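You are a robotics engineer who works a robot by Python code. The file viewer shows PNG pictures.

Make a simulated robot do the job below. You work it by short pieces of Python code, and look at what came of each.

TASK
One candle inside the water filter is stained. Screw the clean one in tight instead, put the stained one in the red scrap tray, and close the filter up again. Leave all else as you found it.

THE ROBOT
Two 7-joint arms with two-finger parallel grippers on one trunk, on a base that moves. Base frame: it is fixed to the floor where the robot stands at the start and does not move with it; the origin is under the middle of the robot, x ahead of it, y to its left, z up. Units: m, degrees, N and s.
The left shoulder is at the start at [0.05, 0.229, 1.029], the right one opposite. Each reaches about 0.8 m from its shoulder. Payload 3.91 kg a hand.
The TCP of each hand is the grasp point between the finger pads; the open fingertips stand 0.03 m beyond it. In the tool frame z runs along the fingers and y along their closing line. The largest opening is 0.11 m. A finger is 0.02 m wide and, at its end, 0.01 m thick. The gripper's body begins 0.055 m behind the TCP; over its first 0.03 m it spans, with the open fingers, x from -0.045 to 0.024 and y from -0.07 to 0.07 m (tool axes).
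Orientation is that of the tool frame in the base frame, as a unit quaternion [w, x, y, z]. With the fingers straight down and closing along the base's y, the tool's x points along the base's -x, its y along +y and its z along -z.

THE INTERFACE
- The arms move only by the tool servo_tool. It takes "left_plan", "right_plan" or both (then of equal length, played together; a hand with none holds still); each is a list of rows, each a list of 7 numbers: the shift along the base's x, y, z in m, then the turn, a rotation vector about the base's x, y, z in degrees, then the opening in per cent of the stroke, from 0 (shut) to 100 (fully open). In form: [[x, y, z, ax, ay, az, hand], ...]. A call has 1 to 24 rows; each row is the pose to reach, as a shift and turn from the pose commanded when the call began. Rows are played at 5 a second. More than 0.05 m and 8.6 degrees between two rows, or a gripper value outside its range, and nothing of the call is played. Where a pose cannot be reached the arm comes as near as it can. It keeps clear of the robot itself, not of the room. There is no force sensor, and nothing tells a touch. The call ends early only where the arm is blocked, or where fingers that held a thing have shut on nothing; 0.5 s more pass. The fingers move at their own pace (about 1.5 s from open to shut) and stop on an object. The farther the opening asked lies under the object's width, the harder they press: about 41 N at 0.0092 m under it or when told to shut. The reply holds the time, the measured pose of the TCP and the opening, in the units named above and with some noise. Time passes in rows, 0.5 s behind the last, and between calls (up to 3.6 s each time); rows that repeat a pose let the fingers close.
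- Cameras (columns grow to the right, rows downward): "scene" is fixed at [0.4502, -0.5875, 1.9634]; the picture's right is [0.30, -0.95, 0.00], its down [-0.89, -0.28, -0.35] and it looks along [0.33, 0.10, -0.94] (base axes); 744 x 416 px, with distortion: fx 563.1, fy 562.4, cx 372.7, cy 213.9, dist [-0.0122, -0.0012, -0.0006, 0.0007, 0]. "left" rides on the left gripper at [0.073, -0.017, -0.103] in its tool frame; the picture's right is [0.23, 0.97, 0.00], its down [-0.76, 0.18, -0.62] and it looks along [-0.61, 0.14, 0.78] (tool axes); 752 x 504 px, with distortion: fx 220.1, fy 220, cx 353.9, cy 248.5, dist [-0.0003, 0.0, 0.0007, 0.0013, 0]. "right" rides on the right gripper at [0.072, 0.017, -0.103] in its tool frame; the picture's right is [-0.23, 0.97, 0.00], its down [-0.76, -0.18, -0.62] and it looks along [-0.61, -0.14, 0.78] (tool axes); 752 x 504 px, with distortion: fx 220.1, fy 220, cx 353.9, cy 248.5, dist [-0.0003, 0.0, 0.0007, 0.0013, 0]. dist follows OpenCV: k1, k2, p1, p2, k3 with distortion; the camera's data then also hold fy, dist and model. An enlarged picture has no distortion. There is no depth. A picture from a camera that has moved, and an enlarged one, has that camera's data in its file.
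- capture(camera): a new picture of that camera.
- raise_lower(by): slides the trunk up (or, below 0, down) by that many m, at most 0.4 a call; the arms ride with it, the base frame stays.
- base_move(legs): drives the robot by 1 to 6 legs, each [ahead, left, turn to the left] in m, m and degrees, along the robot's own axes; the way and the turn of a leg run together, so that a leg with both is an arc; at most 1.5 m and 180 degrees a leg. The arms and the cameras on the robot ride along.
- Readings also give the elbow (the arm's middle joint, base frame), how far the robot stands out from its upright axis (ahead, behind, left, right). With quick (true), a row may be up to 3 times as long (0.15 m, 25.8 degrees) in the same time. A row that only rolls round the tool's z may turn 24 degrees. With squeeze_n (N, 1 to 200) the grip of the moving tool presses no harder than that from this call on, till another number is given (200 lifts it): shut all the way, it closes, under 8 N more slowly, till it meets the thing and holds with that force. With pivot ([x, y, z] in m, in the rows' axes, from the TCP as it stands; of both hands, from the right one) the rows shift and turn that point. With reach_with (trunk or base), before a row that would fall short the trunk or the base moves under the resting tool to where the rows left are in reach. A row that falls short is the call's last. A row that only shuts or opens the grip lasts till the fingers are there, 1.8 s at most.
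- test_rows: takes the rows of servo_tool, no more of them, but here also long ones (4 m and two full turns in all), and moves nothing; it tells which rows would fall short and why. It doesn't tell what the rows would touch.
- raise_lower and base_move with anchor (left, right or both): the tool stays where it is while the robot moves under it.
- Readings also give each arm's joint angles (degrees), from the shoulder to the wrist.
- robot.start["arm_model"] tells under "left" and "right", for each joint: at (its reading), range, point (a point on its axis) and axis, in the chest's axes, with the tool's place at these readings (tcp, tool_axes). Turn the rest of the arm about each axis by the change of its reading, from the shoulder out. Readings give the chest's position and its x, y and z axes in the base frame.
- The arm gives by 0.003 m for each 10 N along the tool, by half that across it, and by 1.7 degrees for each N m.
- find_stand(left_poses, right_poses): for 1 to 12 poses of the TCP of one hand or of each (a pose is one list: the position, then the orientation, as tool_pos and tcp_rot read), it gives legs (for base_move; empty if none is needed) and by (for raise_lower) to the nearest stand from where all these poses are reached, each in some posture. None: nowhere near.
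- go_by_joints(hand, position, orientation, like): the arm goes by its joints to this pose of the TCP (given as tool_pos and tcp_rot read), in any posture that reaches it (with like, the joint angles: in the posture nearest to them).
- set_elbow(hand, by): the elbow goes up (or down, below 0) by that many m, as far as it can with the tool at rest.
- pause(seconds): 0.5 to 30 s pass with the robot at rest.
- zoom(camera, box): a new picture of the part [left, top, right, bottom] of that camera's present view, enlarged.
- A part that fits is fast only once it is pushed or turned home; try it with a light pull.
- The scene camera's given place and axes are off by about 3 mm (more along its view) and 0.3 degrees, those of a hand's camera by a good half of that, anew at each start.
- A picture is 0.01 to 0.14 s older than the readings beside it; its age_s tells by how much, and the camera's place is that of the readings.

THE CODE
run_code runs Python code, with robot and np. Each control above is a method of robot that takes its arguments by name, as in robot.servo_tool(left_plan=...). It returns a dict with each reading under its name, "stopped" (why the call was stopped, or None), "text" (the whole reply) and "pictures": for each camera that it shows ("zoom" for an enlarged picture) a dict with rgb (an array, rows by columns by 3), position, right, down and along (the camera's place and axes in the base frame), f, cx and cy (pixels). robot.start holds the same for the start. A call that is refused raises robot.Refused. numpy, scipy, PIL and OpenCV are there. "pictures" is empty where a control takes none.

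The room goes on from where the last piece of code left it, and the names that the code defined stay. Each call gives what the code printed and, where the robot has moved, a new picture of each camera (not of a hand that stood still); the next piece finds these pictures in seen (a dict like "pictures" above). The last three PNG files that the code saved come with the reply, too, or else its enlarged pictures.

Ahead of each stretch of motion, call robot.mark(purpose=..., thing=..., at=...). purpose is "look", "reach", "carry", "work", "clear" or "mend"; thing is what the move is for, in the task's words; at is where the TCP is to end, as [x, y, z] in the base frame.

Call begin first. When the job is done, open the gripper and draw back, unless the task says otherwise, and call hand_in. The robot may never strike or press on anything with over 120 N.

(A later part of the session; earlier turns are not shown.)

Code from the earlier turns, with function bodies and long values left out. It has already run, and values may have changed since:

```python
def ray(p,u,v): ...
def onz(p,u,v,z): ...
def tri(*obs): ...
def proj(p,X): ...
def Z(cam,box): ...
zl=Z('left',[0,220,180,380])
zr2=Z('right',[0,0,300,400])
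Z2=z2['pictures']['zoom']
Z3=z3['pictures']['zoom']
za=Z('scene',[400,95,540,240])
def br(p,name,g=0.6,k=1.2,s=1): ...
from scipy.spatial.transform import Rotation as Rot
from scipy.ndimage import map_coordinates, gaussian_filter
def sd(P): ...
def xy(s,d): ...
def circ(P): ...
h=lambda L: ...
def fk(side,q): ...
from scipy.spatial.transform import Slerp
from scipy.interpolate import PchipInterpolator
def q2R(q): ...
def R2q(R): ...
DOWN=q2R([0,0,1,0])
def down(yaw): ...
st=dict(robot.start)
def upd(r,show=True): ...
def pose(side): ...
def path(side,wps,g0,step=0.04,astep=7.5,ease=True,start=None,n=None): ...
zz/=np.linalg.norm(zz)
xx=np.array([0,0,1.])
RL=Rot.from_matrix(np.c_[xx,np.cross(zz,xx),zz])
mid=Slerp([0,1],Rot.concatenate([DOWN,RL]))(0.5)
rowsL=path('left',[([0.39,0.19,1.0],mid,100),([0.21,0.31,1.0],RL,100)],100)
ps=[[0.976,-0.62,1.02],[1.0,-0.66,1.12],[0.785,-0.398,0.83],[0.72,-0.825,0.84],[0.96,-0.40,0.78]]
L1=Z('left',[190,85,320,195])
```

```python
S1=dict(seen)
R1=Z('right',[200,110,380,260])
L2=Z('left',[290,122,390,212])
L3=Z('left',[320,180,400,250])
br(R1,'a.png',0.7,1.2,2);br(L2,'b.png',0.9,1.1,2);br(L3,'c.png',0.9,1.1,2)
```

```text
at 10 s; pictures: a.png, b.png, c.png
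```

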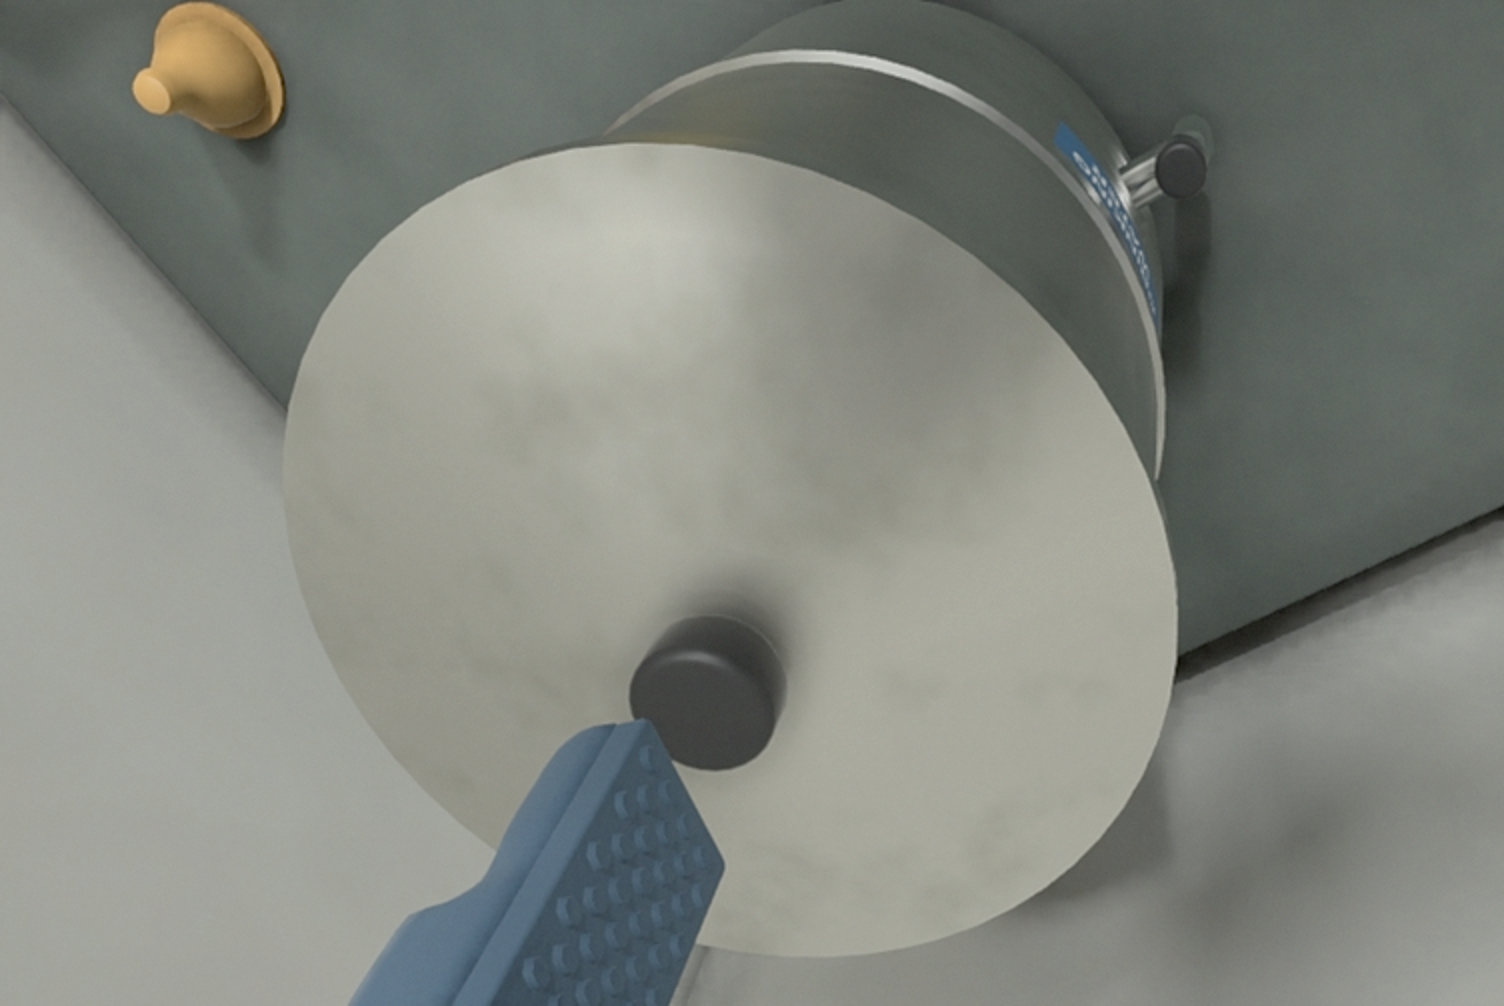

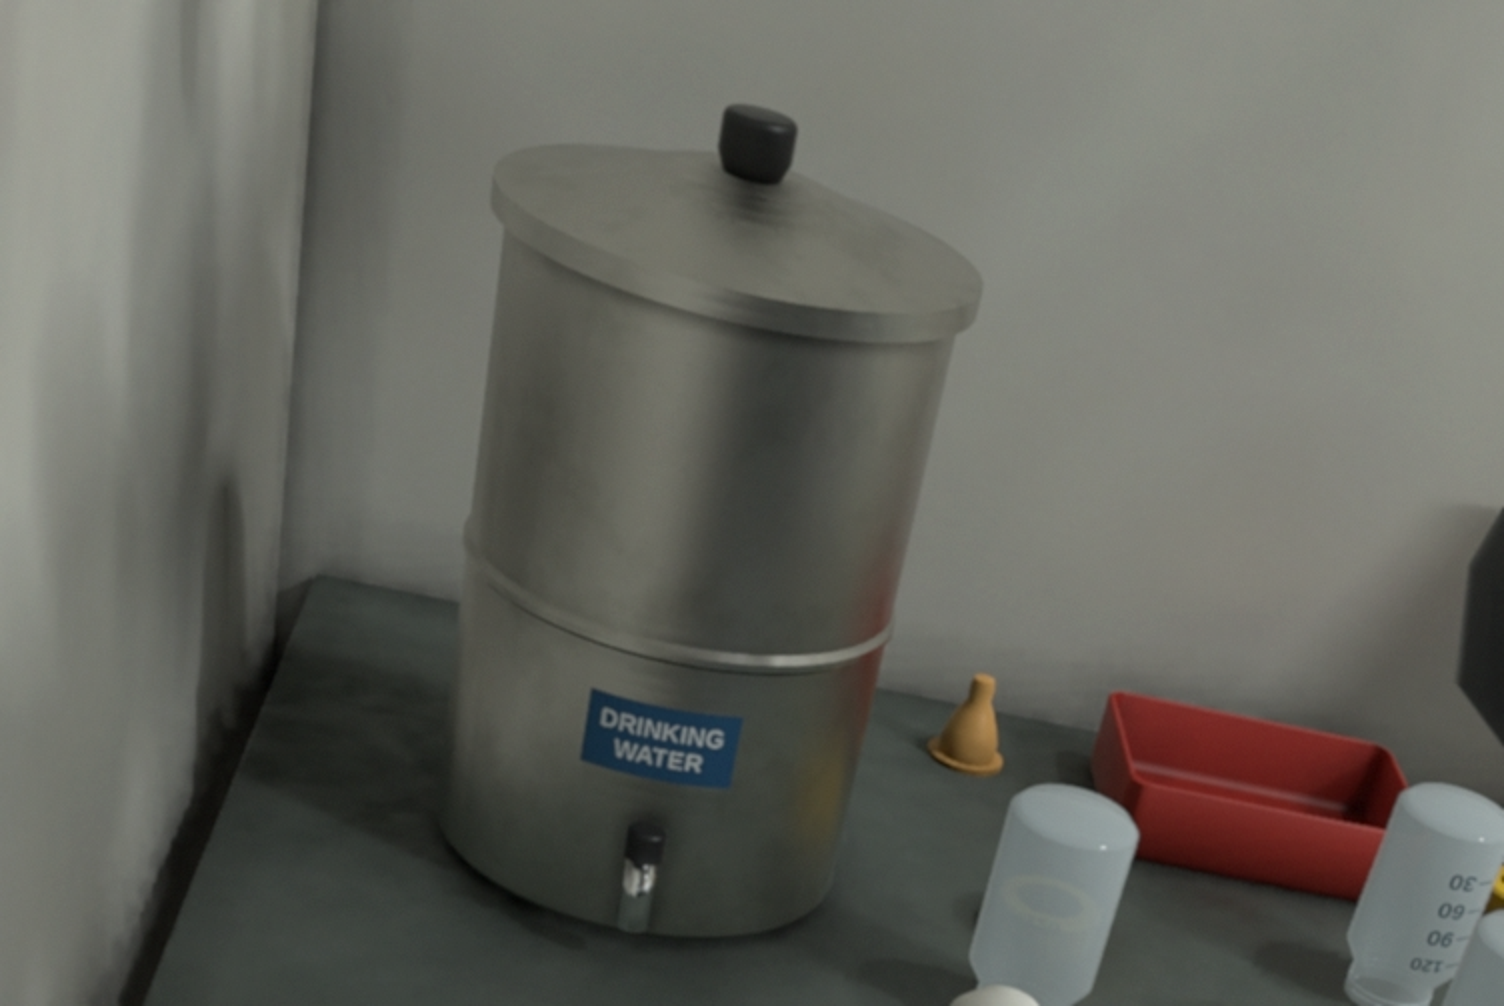

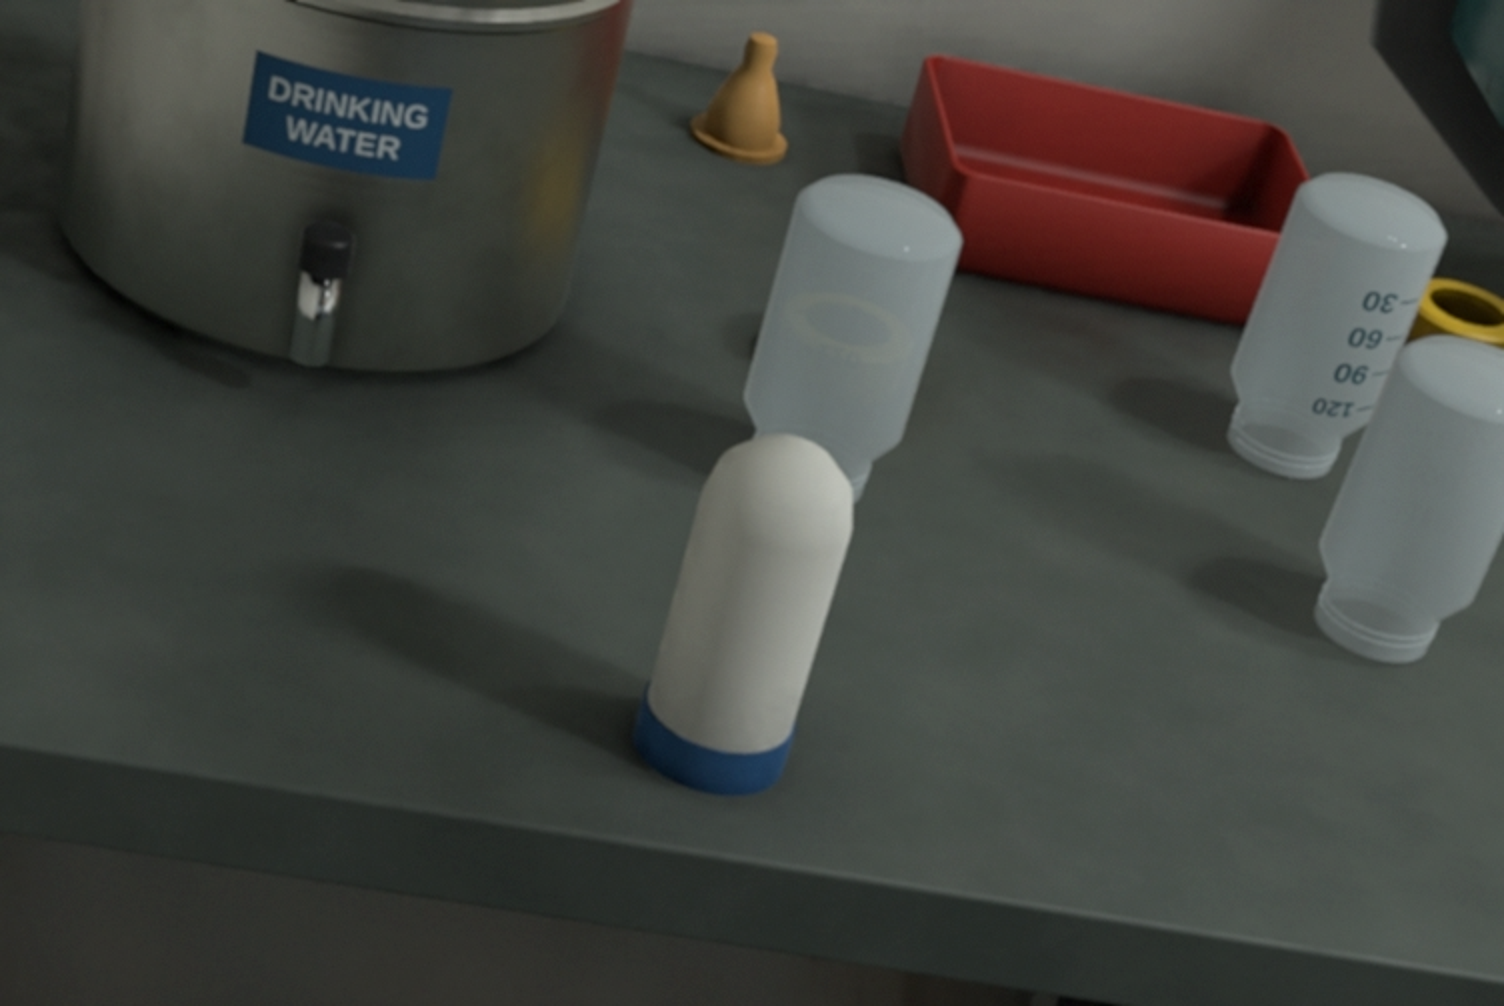

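```python
H=lambda p,u,v:(p,u/2-.25,v/2-.25)
print('knob top',tri(H(za,775,251),H(R1,703,709),H(L2,760,114)))
print('knob top RL',tri(H(R1,703,709),H(L2,760,114)),'RS',tri(H(R1,703,709),H(za,775,251)))
print('tap',tri(H(za,399,521),H(R1,1181,168),H(L2,646,830)))
print('teat tip',tri((Z3,480,208),H(R1,152,93),H(L2,983,678)))
print('corner',tri((Z3,203,21),(S1['right'],465,156)))
def onaxis(p,u,v,c):
    o,d=ray(p,u,v);t=((np.array(c)[:2]-o[:2])@d[:2])/(d[:2]@d[:2]);return o+t*d
F=np.array([0.9756,-0.6198])
print('knob top/bottom',onaxis(*H(L2,760,114),F),onaxis(*H(L2,754,176),F))
print('skirt L top/bot',onaxis(*H(L2,494,173),F),onaxis(*H(L2,491,203),F),'R',onaxis(*H(L2,982,286),F),onaxis(*H(L2,977,314),F))
print('base L/R',onaxis(*H(L2,443,820),F),onaxis(*H(L2,834,880),F))
lidR=h([(283,470),(335,290),(480,177),(650,143),(900,210),(1080,360),(1165,520),(1177,620),(1130,800),(1000,915),(830,956),(420,780),(320,640)])
for z in (0.99,1.0,1.01):print('lidR',z,circ([onz(R1,u,v,z) for u,v in lidR]))
print('dome',tri((Z2,323,141),H(L3,777,508),(L1,294,381),(zl,358,196)))
CC=np.array([0.783,-0.399])
print('candle top',onaxis(*H(L3,790,440),CC),'blue top',onaxis(*H(L3,720,712),CC),'blue bot',onaxis(*H(L3,710,750),CC))
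```

```text
knob top (array([ 0.9647, -0.6198,  1.0529]), [0.0021235920531793833, 0.0005939812478190438, 0.001533197908988484])
knob top RL (array([ 0.9639, -0.6199,  1.0523]), [0.0004641305239507495, 0.0004641305239507739]) RS (array([ 0.9648, -0.6194,  1.0545]), [0.0013284938388243904, 0.0013284938388246964])
tap (array([ 0.9397, -0.5189,  0.8197]), [0.002814803603489296, 0.0012696264874302267, 0.0018530920285459238])
teat tip (array([ 0.8519, -0.8112,  0.8046]), [0.00179438681683134, 0.0009871922886442478, 0.0022832201755190254])
corner (array([ 1.0559, -0.2781,  0.762 ]), [0.0024427173616209815, 0.0024427173616210066])
knob top/bottom [ 0.9639 -0.6223  1.0517] [ 0.9623 -0.6226  1.0311]
skirt L top/bot [ 1.051  -0.5963  1.0127] [ 1.0509 -0.5964  1.0025] R [ 0.8725 -0.6319  1.0152] [ 0.8719 -0.6319  1.0053]
base L/R [ 1.0423 -0.5997  0.7557] [ 0.8766 -0.6318  0.7664]
lidR 0.99 (array([ 0.9757, -0.6315]), np.float64(0.09964562652221322), np.float64(0.00041056155092366665))
lidR 1.0 (array([ 0.9715, -0.6271]), np.float64(0.09642501803733543), np.float64(0.000397291946821388))
lidR 1.01 (array([ 0.9673, -0.6228]), np.float64(0.09320440955244973), np.float64(0.00038402234271914346))
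dome (array([ 0.7825, -0.3993,  0.8409]), [0.004912240504583762, 0.0013981631560788135, 0.00349152301305514, 0.003716750996372569])
candle top [ 0.7839 -0.399   0.8597] blue top [ 0.7818 -0.399   0.7736] blue bot [ 0.7815 -0.399   0.7607]
at 10 s; pictures: none, as the robot has not moved
```

```python
C0=np.array([1.056,-0.278]);T=0.762
F=np.array([0.9642,-0.6198])
tgt=[*F,1.064]
rows=path('right',[([0.961,-0.612,1.115],down(0),60),(tgt,down(0),50)],100,step=0.035)
print(np.array(rows));print(robot.test_rows(right_plan=rows)['text'])
robot.mark(purpose='reach',thing='water filter lid',at=tgt)
r=upd(robot.servo_tool(right_plan=rows))
R2=Z('right',[270,150,430,290]);L4=Z('left',[310,105,380,160])
```

```text
[[ 0.0082 -0.0183 -0.0065 -0.0146  0.      0.0293 94.8937]
 [ 0.0213 -0.0476 -0.0219 -0.0412  0.      0.0825 85.6094]
 [ 0.0317 -0.071  -0.0409 -0.0678  0.      0.1356 76.3251]
 [ 0.039  -0.0876 -0.0627 -0.0944  0.      0.1888 67.0409]
 [ 0.043  -0.0969 -0.0866 -0.1146  0.      0.2292 58.5716]
 [ 0.0452 -0.1022 -0.1166 -0.1146  0.      0.2292 52.6602]
 [ 0.0455 -0.103  -0.1315 -0.1146  0.      0.2292 50.    ]]
every row is in reach
STOPPED: None
clock: 12.0
left_tool_pos: [0.7641, 0.2382, 1.1695]
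left_tcp_rot: [0.448, 0.546, -0.448, 0.548]
left_finger_gap: 0.1101
left_joint angles: [72.0, 128.0, -88.2, 129.9, 4.6, 77.0, -107.1]
left_elbow: [0.4392, 0.4176, 1.2541]
right_tool_pos: [0.9672, -0.6175, 1.0635]
right_tcp_rot: [0.001, 0.002, 1.0, 0.002]
right_finger_gap: 0.0552
right_joint angles: [-26.2, 110.6, 15.7, 82.3, 110.2, -81.0, -1.9]
right_elbow: [0.6707, -0.588, 1.2921]
right joints allow a turn about the tool's z of: [200.0, -170.0]
trunk travel left (down, up): [-0.419, 0.084]
robot x, y, heading: [0.5516, -0.065, -0.1]
stands out: [0.46, 0.295, 0.546, 0.602]
chest position: [0.5538, -0.0715, 1.1995]
chest axes: [[1.0, -0.0029, 0.0001], [0.0029, 1.0, 0.0], [-0.0001, 0.0, 1.0]]
at 12 s; pictures: scene, right, 029_zoom.png, 030_zoom.png
```

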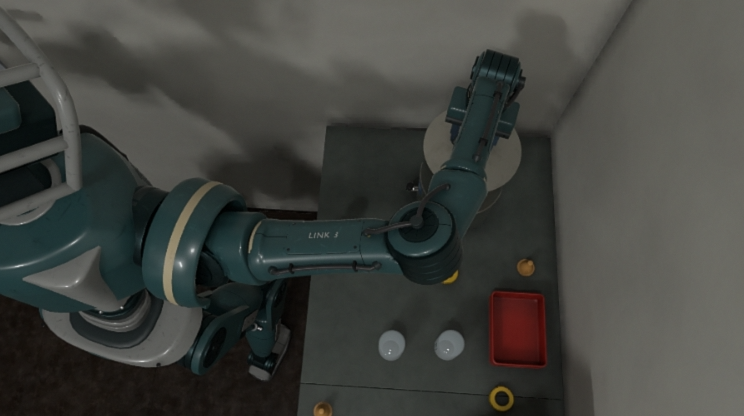

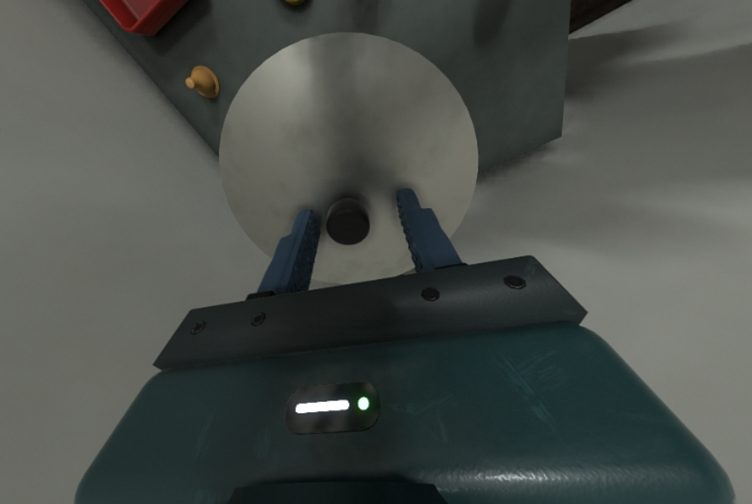

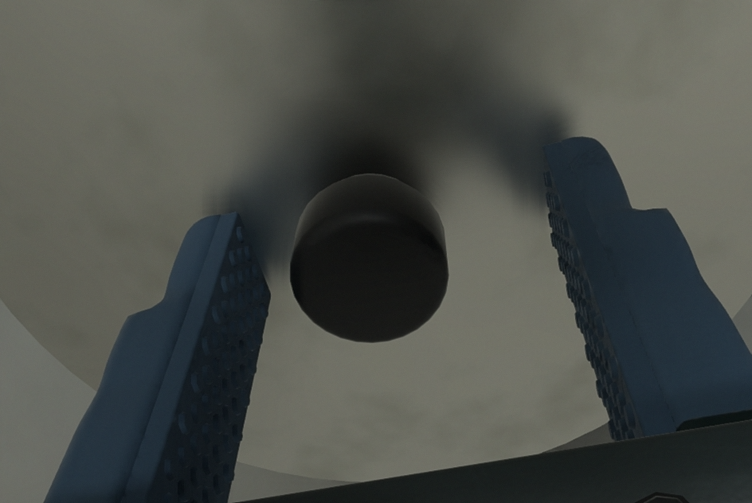

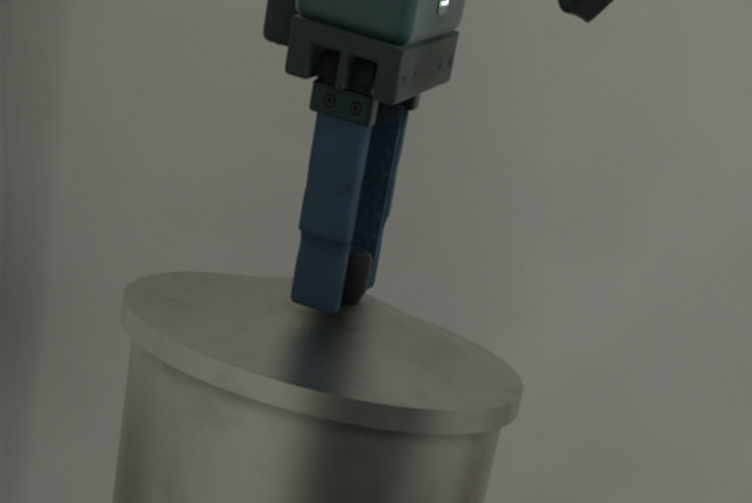

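```python
S2=dict(seen)
def edge_circle(p,c,r,z,angs,w=0.004,sign=0,n=41,gray=None):
    g=gaussian_filter(p['rgb'].astype(float).mean(2) if gray is None else gray,0.8);out=[]
    for a in np.radians(angs):
        rr=np.linspace(r-w,r+w,n);X=np.c_[c[0]+rr*np.cos(a),c[1]+rr*np.sin(a),np.full(n,z)]
        uv=proj(p,X)
        if uv.min()<1 or uv[:,0].max()>g.shape[1]-2 or uv[:,1].max()>g.shape[0]-2: continue
        v=map_coordinates(g,[uv[:,1],uv[:,0]],order=3);dv=np.gradient(v);s=np.abs(dv) if sign==0 else sign*dv
        i=int(np.argmax(s))
        if 0<i<n-1: out.append(uv[i])
    return np.array(out)
def rcirc(P):
    P=np.array(P)
    for _ in range(4):
        c,r,s=circ(P);e=np.abs(np.linalg.norm(P[:,:2]-c,axis=1)-r);P=P[e<max(1.8*s,1e-4)]
    return (*circ(P),len(P))
print({a:b for a,b in R1.items() if a!='rgb'})
print({a:b for a,b in R2.items() if a!='rgb'})
kn=[(290,268),(300,308),(330,333),(372,342),(420,327),(445,293),(449,272)]
for z in (1.048,1.05,1.052):print(z,circ([onz(R2,u,v,z) for u,v in kn]))
e=edge_circle(S2['right'],F,0.0915,1.015,np.arange(60,300,5),w=0.008)
for z in (1.01,1.015,1.02):print(z,rcirc([onz(S2['right'],u,v,z) for u,v in e]))
p,Rr=pose('right')
print('tips',proj(R2,[p+Rr.apply([.01,-.0276,.03]),p+Rr.apply([-.01,-.0276,.03]),p+Rr.apply([.01,.0276,.03])]))
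```

```text
{'position': array([ 0.8463, -0.4978,  1.2994]), 'right': array([0.2291, 0.9734, 0.0002]), 'down': array([ 0.7607, -0.1792,  0.6239]), 'along': array([ 0.6074, -0.1428, -0.7815]), 'f': 735.4, 'cx': 590.7, 'cy': 464.9, 'age_s': 0.107}
{'position': array([ 0.8939, -0.6011,  1.1657]), 'right': array([0.2299, 0.9732, 0.0004]), 'down': array([ 0.7608, -0.1799,  0.6236]), 'along': array([ 0.6069, -0.1431, -0.7818]), 'f': 790.1, 'cx': 390.5, 'cy': 354.4, 'age_s': 0.107}
1.048 (array([ 0.9678, -0.6224]), np.float64(0.01405221910339357), np.float64(8.007202191830466e-05))
1.05 (array([ 0.9666, -0.6221]), np.float64(0.013813438829709397), np.float64(7.871140982109352e-05))
1.052 (array([ 0.9653, -0.6217]), np.float64(0.013574658556125399), np.float64(7.735079772385519e-05))
1.01 (array([ 0.9683, -0.6229]), np.float64(0.09394980240740036), np.float64(0.0001253102924529689), 41)
1.015 (array([ 0.9659, -0.6222]), np.float64(0.09093278884262368), np.float64(0.00012128619828299288), 41)
1.02 (array([ 0.9635, -0.6215]), np.float64(0.08791577527783194), np.float64(0.00011726210411301747), 41)
tips [[240.1969 212.9668]
 [273.852  298.8848]
 [534.759  150.7091]]
at 12 s; pictures: none, as the robot has not moved
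```

```python
print('corner',tri((Z3,203,21),(S2['right'],562,137)),tri((S1['right'],465,156),(S2['right'],562,137)))
F=np.array([0.9655,-0.622])
p,Rr=pose('right');d=np.array([*F,1.063])-p
robot.mark(purpose='reach',thing='water filter lid',at=[*F,1.063])
r=upd(robot.servo_tool(right_plan=[[*d,0,0,0,40],[*d,0,0,0,0]]),False)
print(st['right_tool_pos'],st['right_tcp_rot'],st['right_finger_gap'],r['stopped'])
LIDGRIP=pose('right')
REST=xy(-0.12,0.095);print(REST)
if 0.02<st['right_finger_gap']<0.03:
    rows=path('right',[([*F,1.095],down(0),0),([F[0],F[1]+0.04,1.112],down(0),0),([REST[0],REST[1]-0.03,1.105],down(0),0),([*REST,1.05],down(0),0),([*REST,0.85],down(0),0)],0,step=0.033)
    print(len(rows),robot.test_rows(right_plan=rows)['text'])
    robot.mark(purpose='carry',thing='water filter lid',at=[*REST,0.821])
    r=upd(robot.servo_tool(right_plan=rows))
    Sa=Z('scene',[410,95,530,205]);L5=Z('left',[270,180,370,245])
    br(Sa,'a.png',0.6,1.2,2);br(L5,'b.png',0.8,1.1,2)
```

```text
corner (array([ 1.0605, -0.2748,  0.7532]), [0.0018943933070810308, 0.001894393307081382]) (array([ 1.0574, -0.2768,  0.7542]), [0.000613837516232448, 0.0006138375162320937])
[0.9649, -0.6232, 1.0642] [0.001, 0.002, 1.0, 0.002] 0.0261 None
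[ 0.9628 -0.3994]
16 every row is in reach
STOPPED: None
clock: 16.6
left_tool_pos: [0.7642, 0.2382, 1.1694]
left_tcp_rot: [0.449, 0.546, -0.449, 0.547]
left_finger_gap: 0.1101
left_joint angles: [72.0, 128.0, -88.2, 129.9, 4.6, 77.0, -107.1]
left_elbow: [0.4392, 0.4176, 1.2541]
right_tool_pos: [0.9628, -0.4002, 0.8484]
right_tcp_rot: [-0.002, -0.003, 1.0, -0.005]
right_finger_gap: 0.0261
right_joint angles: [-66.3, 134.9, 22.6, 104.2, 98.4, -38.9, 44.3]
right_elbow: [0.8143, -0.5153, 1.2721]
right joints allow a turn about the tool's z of: [130.0, -210.0]
trunk travel left (down, up): [-0.419, 0.084]
robot x, y, heading: [0.5516, -0.065, -0.1]
stands out: [0.463, 0.295, 0.546, 0.517]
chest position: [0.5539, -0.0715, 1.1995]
chest axes: [[1.0, -0.0029, 0.0], [0.0029, 1.0, 0.0], [0.0, 0.0, 1.0]]
at 17 s; pictures: scene, right, a.png, b.png
```

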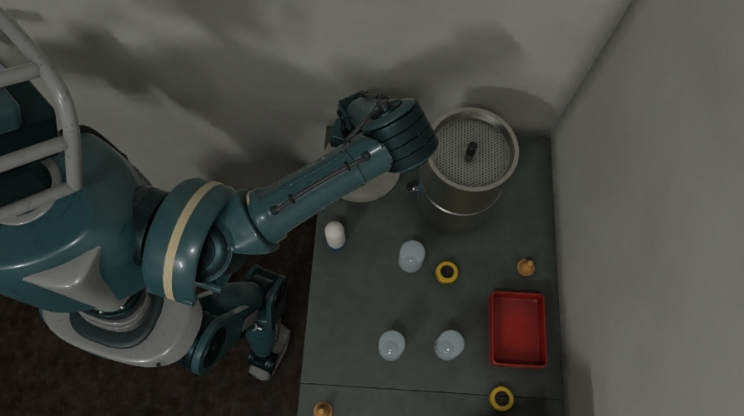

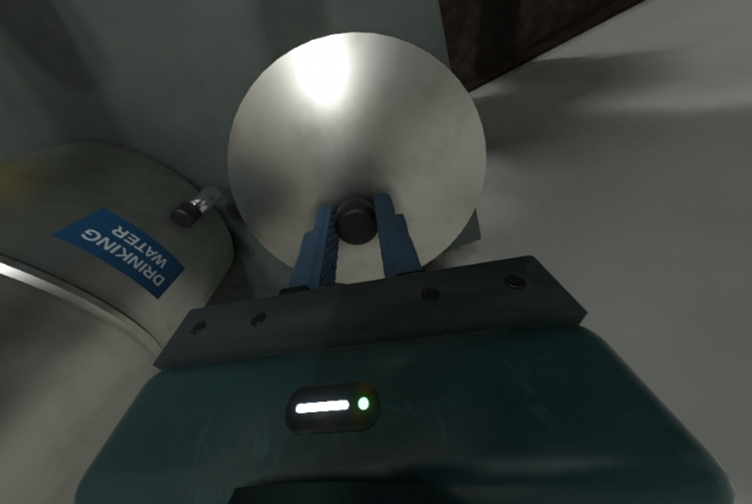

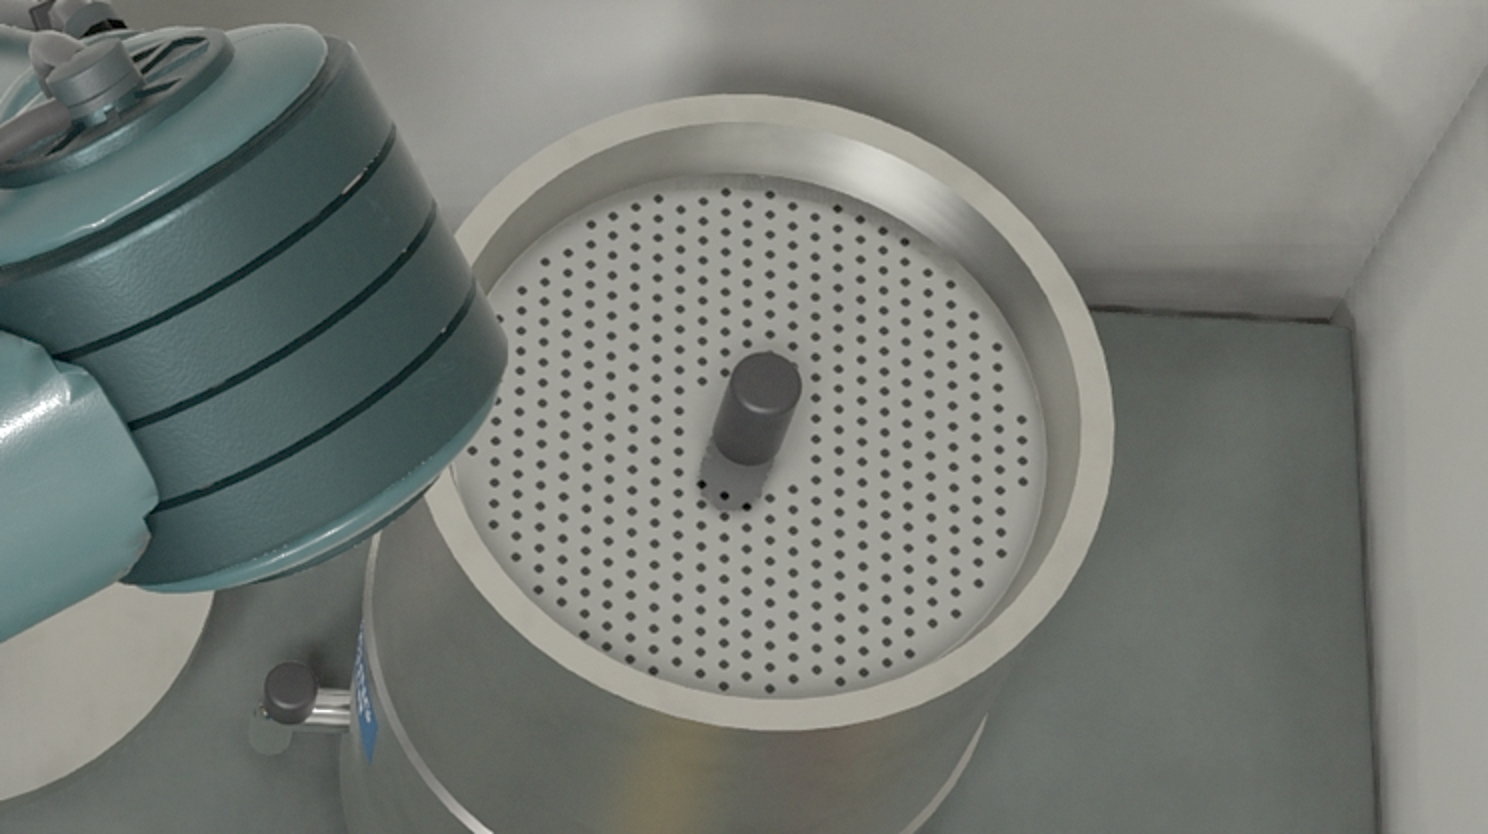

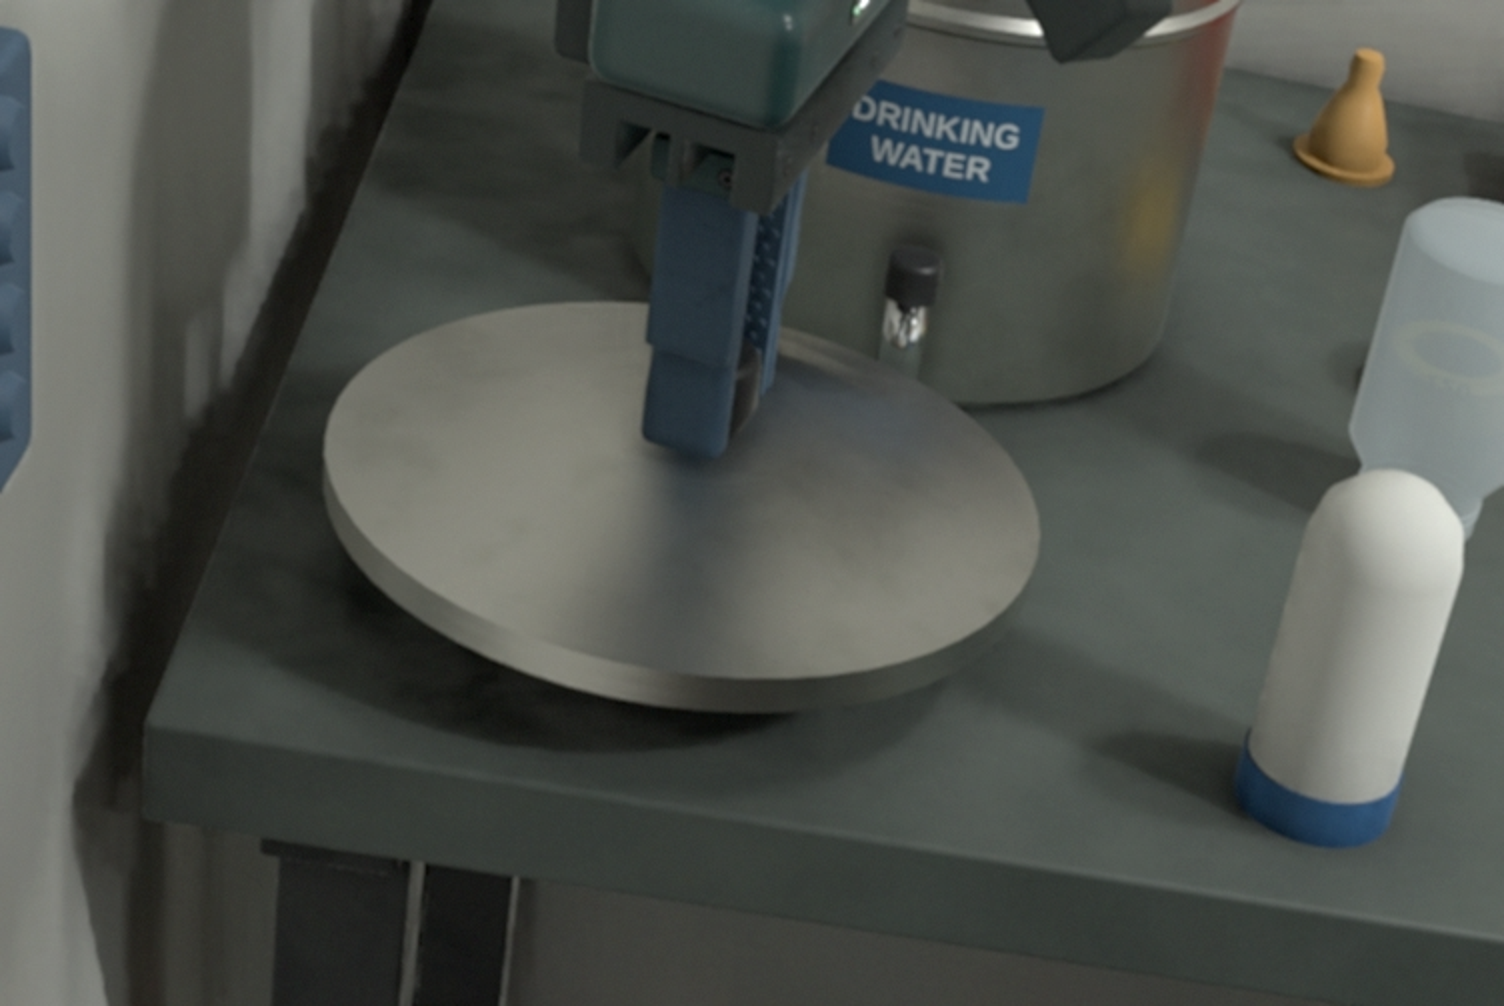

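```python
S3=dict(seen)
R3=Z('right',[440,200,520,270])
L6=Z('left',[305,120,375,170])
print('corner',tri((S3['right'],480.5,238),H(L5,146,722),(S2['right'],562,137),(S1['right'],465,156)))
print('lid bottom front',onaxis(*H(L5,640,703),[0.9628-0.091*0.3,-0.4+0.091*0.954]),onaxis(*H(L5,645,670),[0.9628-0.091*0.3,-0.4+0.091*0.954]))
Sb=Z('scene',[290,205,480,400])
b1=tri((Z3,321,193),H(L3,880,217));b2=tri((Z3,292,316),H(L3,1462,376),(L1,574,371));b3=tri((Z3,373,315),H(L3,1372,212))
for b in (b1,b2,b3):print(b,sd(b[0]))
print(sd([0.782,-0.399]))
```

```text
corner (array([ 1.0541, -0.2814,  0.7607]), [0.001319376385561388, 0.000829532402019959, 0.0014135868902267969, 0.001817860273859783])
lid bottom front [ 0.9425 -0.3112  0.7883] [ 0.9423 -0.3113  0.7979]
(array([ 0.7844, -0.5669,  0.8544]), [0.0025581316901647534, 0.0025581316901650227]) [-0.3339  0.2139]
(array([ 0.596 , -0.5803,  0.8529]), [0.0036720938855760183, 0.0016354782571907254, 0.004963849694599063]) [-0.5198  0.1809]
(array([ 0.6317, -0.6876,  0.8547]), [0.0035074104491647096, 0.0035074104491646693]) [-0.5115  0.2936]
[-0.2952  0.0504]
at 17 s; pictures: 038_zoom.png, 039_zoom.png, 040_zoom.png
```

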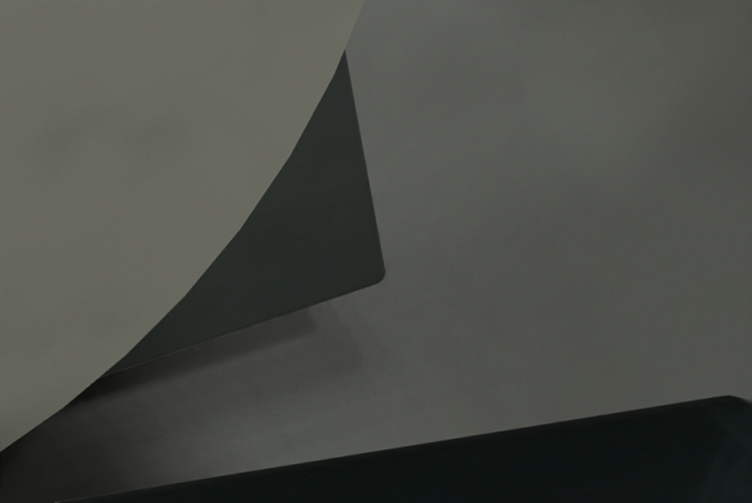

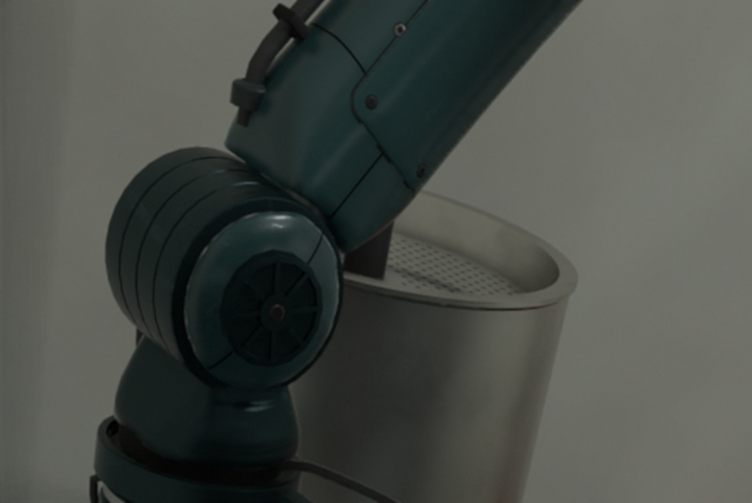

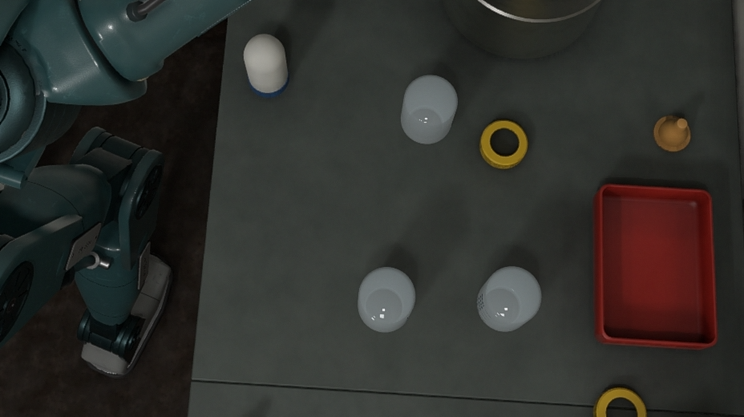

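```python
e=edge_circle(Sa,[0.969,-0.62],0.089,1.013,np.arange(-200,30,5),w=0.004)
for z in (1.01,1.013,1.016):print(z,rcirc([onz(Sa,u,v,z) for u,v in e]))
Fs=rcirc([onz(Sa,u,v,1.013) for u,v in e])[0]
print('knob top',onaxis(*H(Sa,766,381),Fs),'knob foot',onaxis(*H(Sa,747,434),Fs))
rows=[[0,0,-0.014,0,0,0,0],[0,0,-0.024,0,0,0,0],[0,0,-0.029,0,0,0,0]]
print(robot.test_rows(right_plan=rows)['text'])
r=upd(robot.servo_tool(right_plan=rows),False);print(st['right_tool_pos'],st['right_tcp_rot'],r['stopped'])
L5b=Z('left',[270,180,370,245]);br(L5b,'b.png',0.8,1.1,2)
```

```text
1.01 (array([ 0.9698, -0.6197]), np.float64(0.08836089663243671), np.float64(6.606894270841962e-05), 39)
1.013 (array([ 0.9681, -0.6196]), np.float64(0.0880828573101329), np.float64(6.58610479862468e-05), 39)
1.016 (array([ 0.9665, -0.6195]), np.float64(0.08780481798781097), np.float64(6.565315326405001e-05), 39)
knob top [ 0.9681 -0.6196  1.0247] knob foot [ 0.9681 -0.6196  0.9957]
right hand would fall short: row 3 (row 3: joint 1, 2 at its end (1 is at the shoulder); short by 0.006 m and 0.0 degrees; another posture of the arm reaches the last pose; with reach_with the robot looks for a place from which the rows are in reach)
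[0.9619, -0.3992, 0.8256] [-0.003, -0.002, 1.0, -0.005] None
at 17 s; pictures: scene, right, b.png
```

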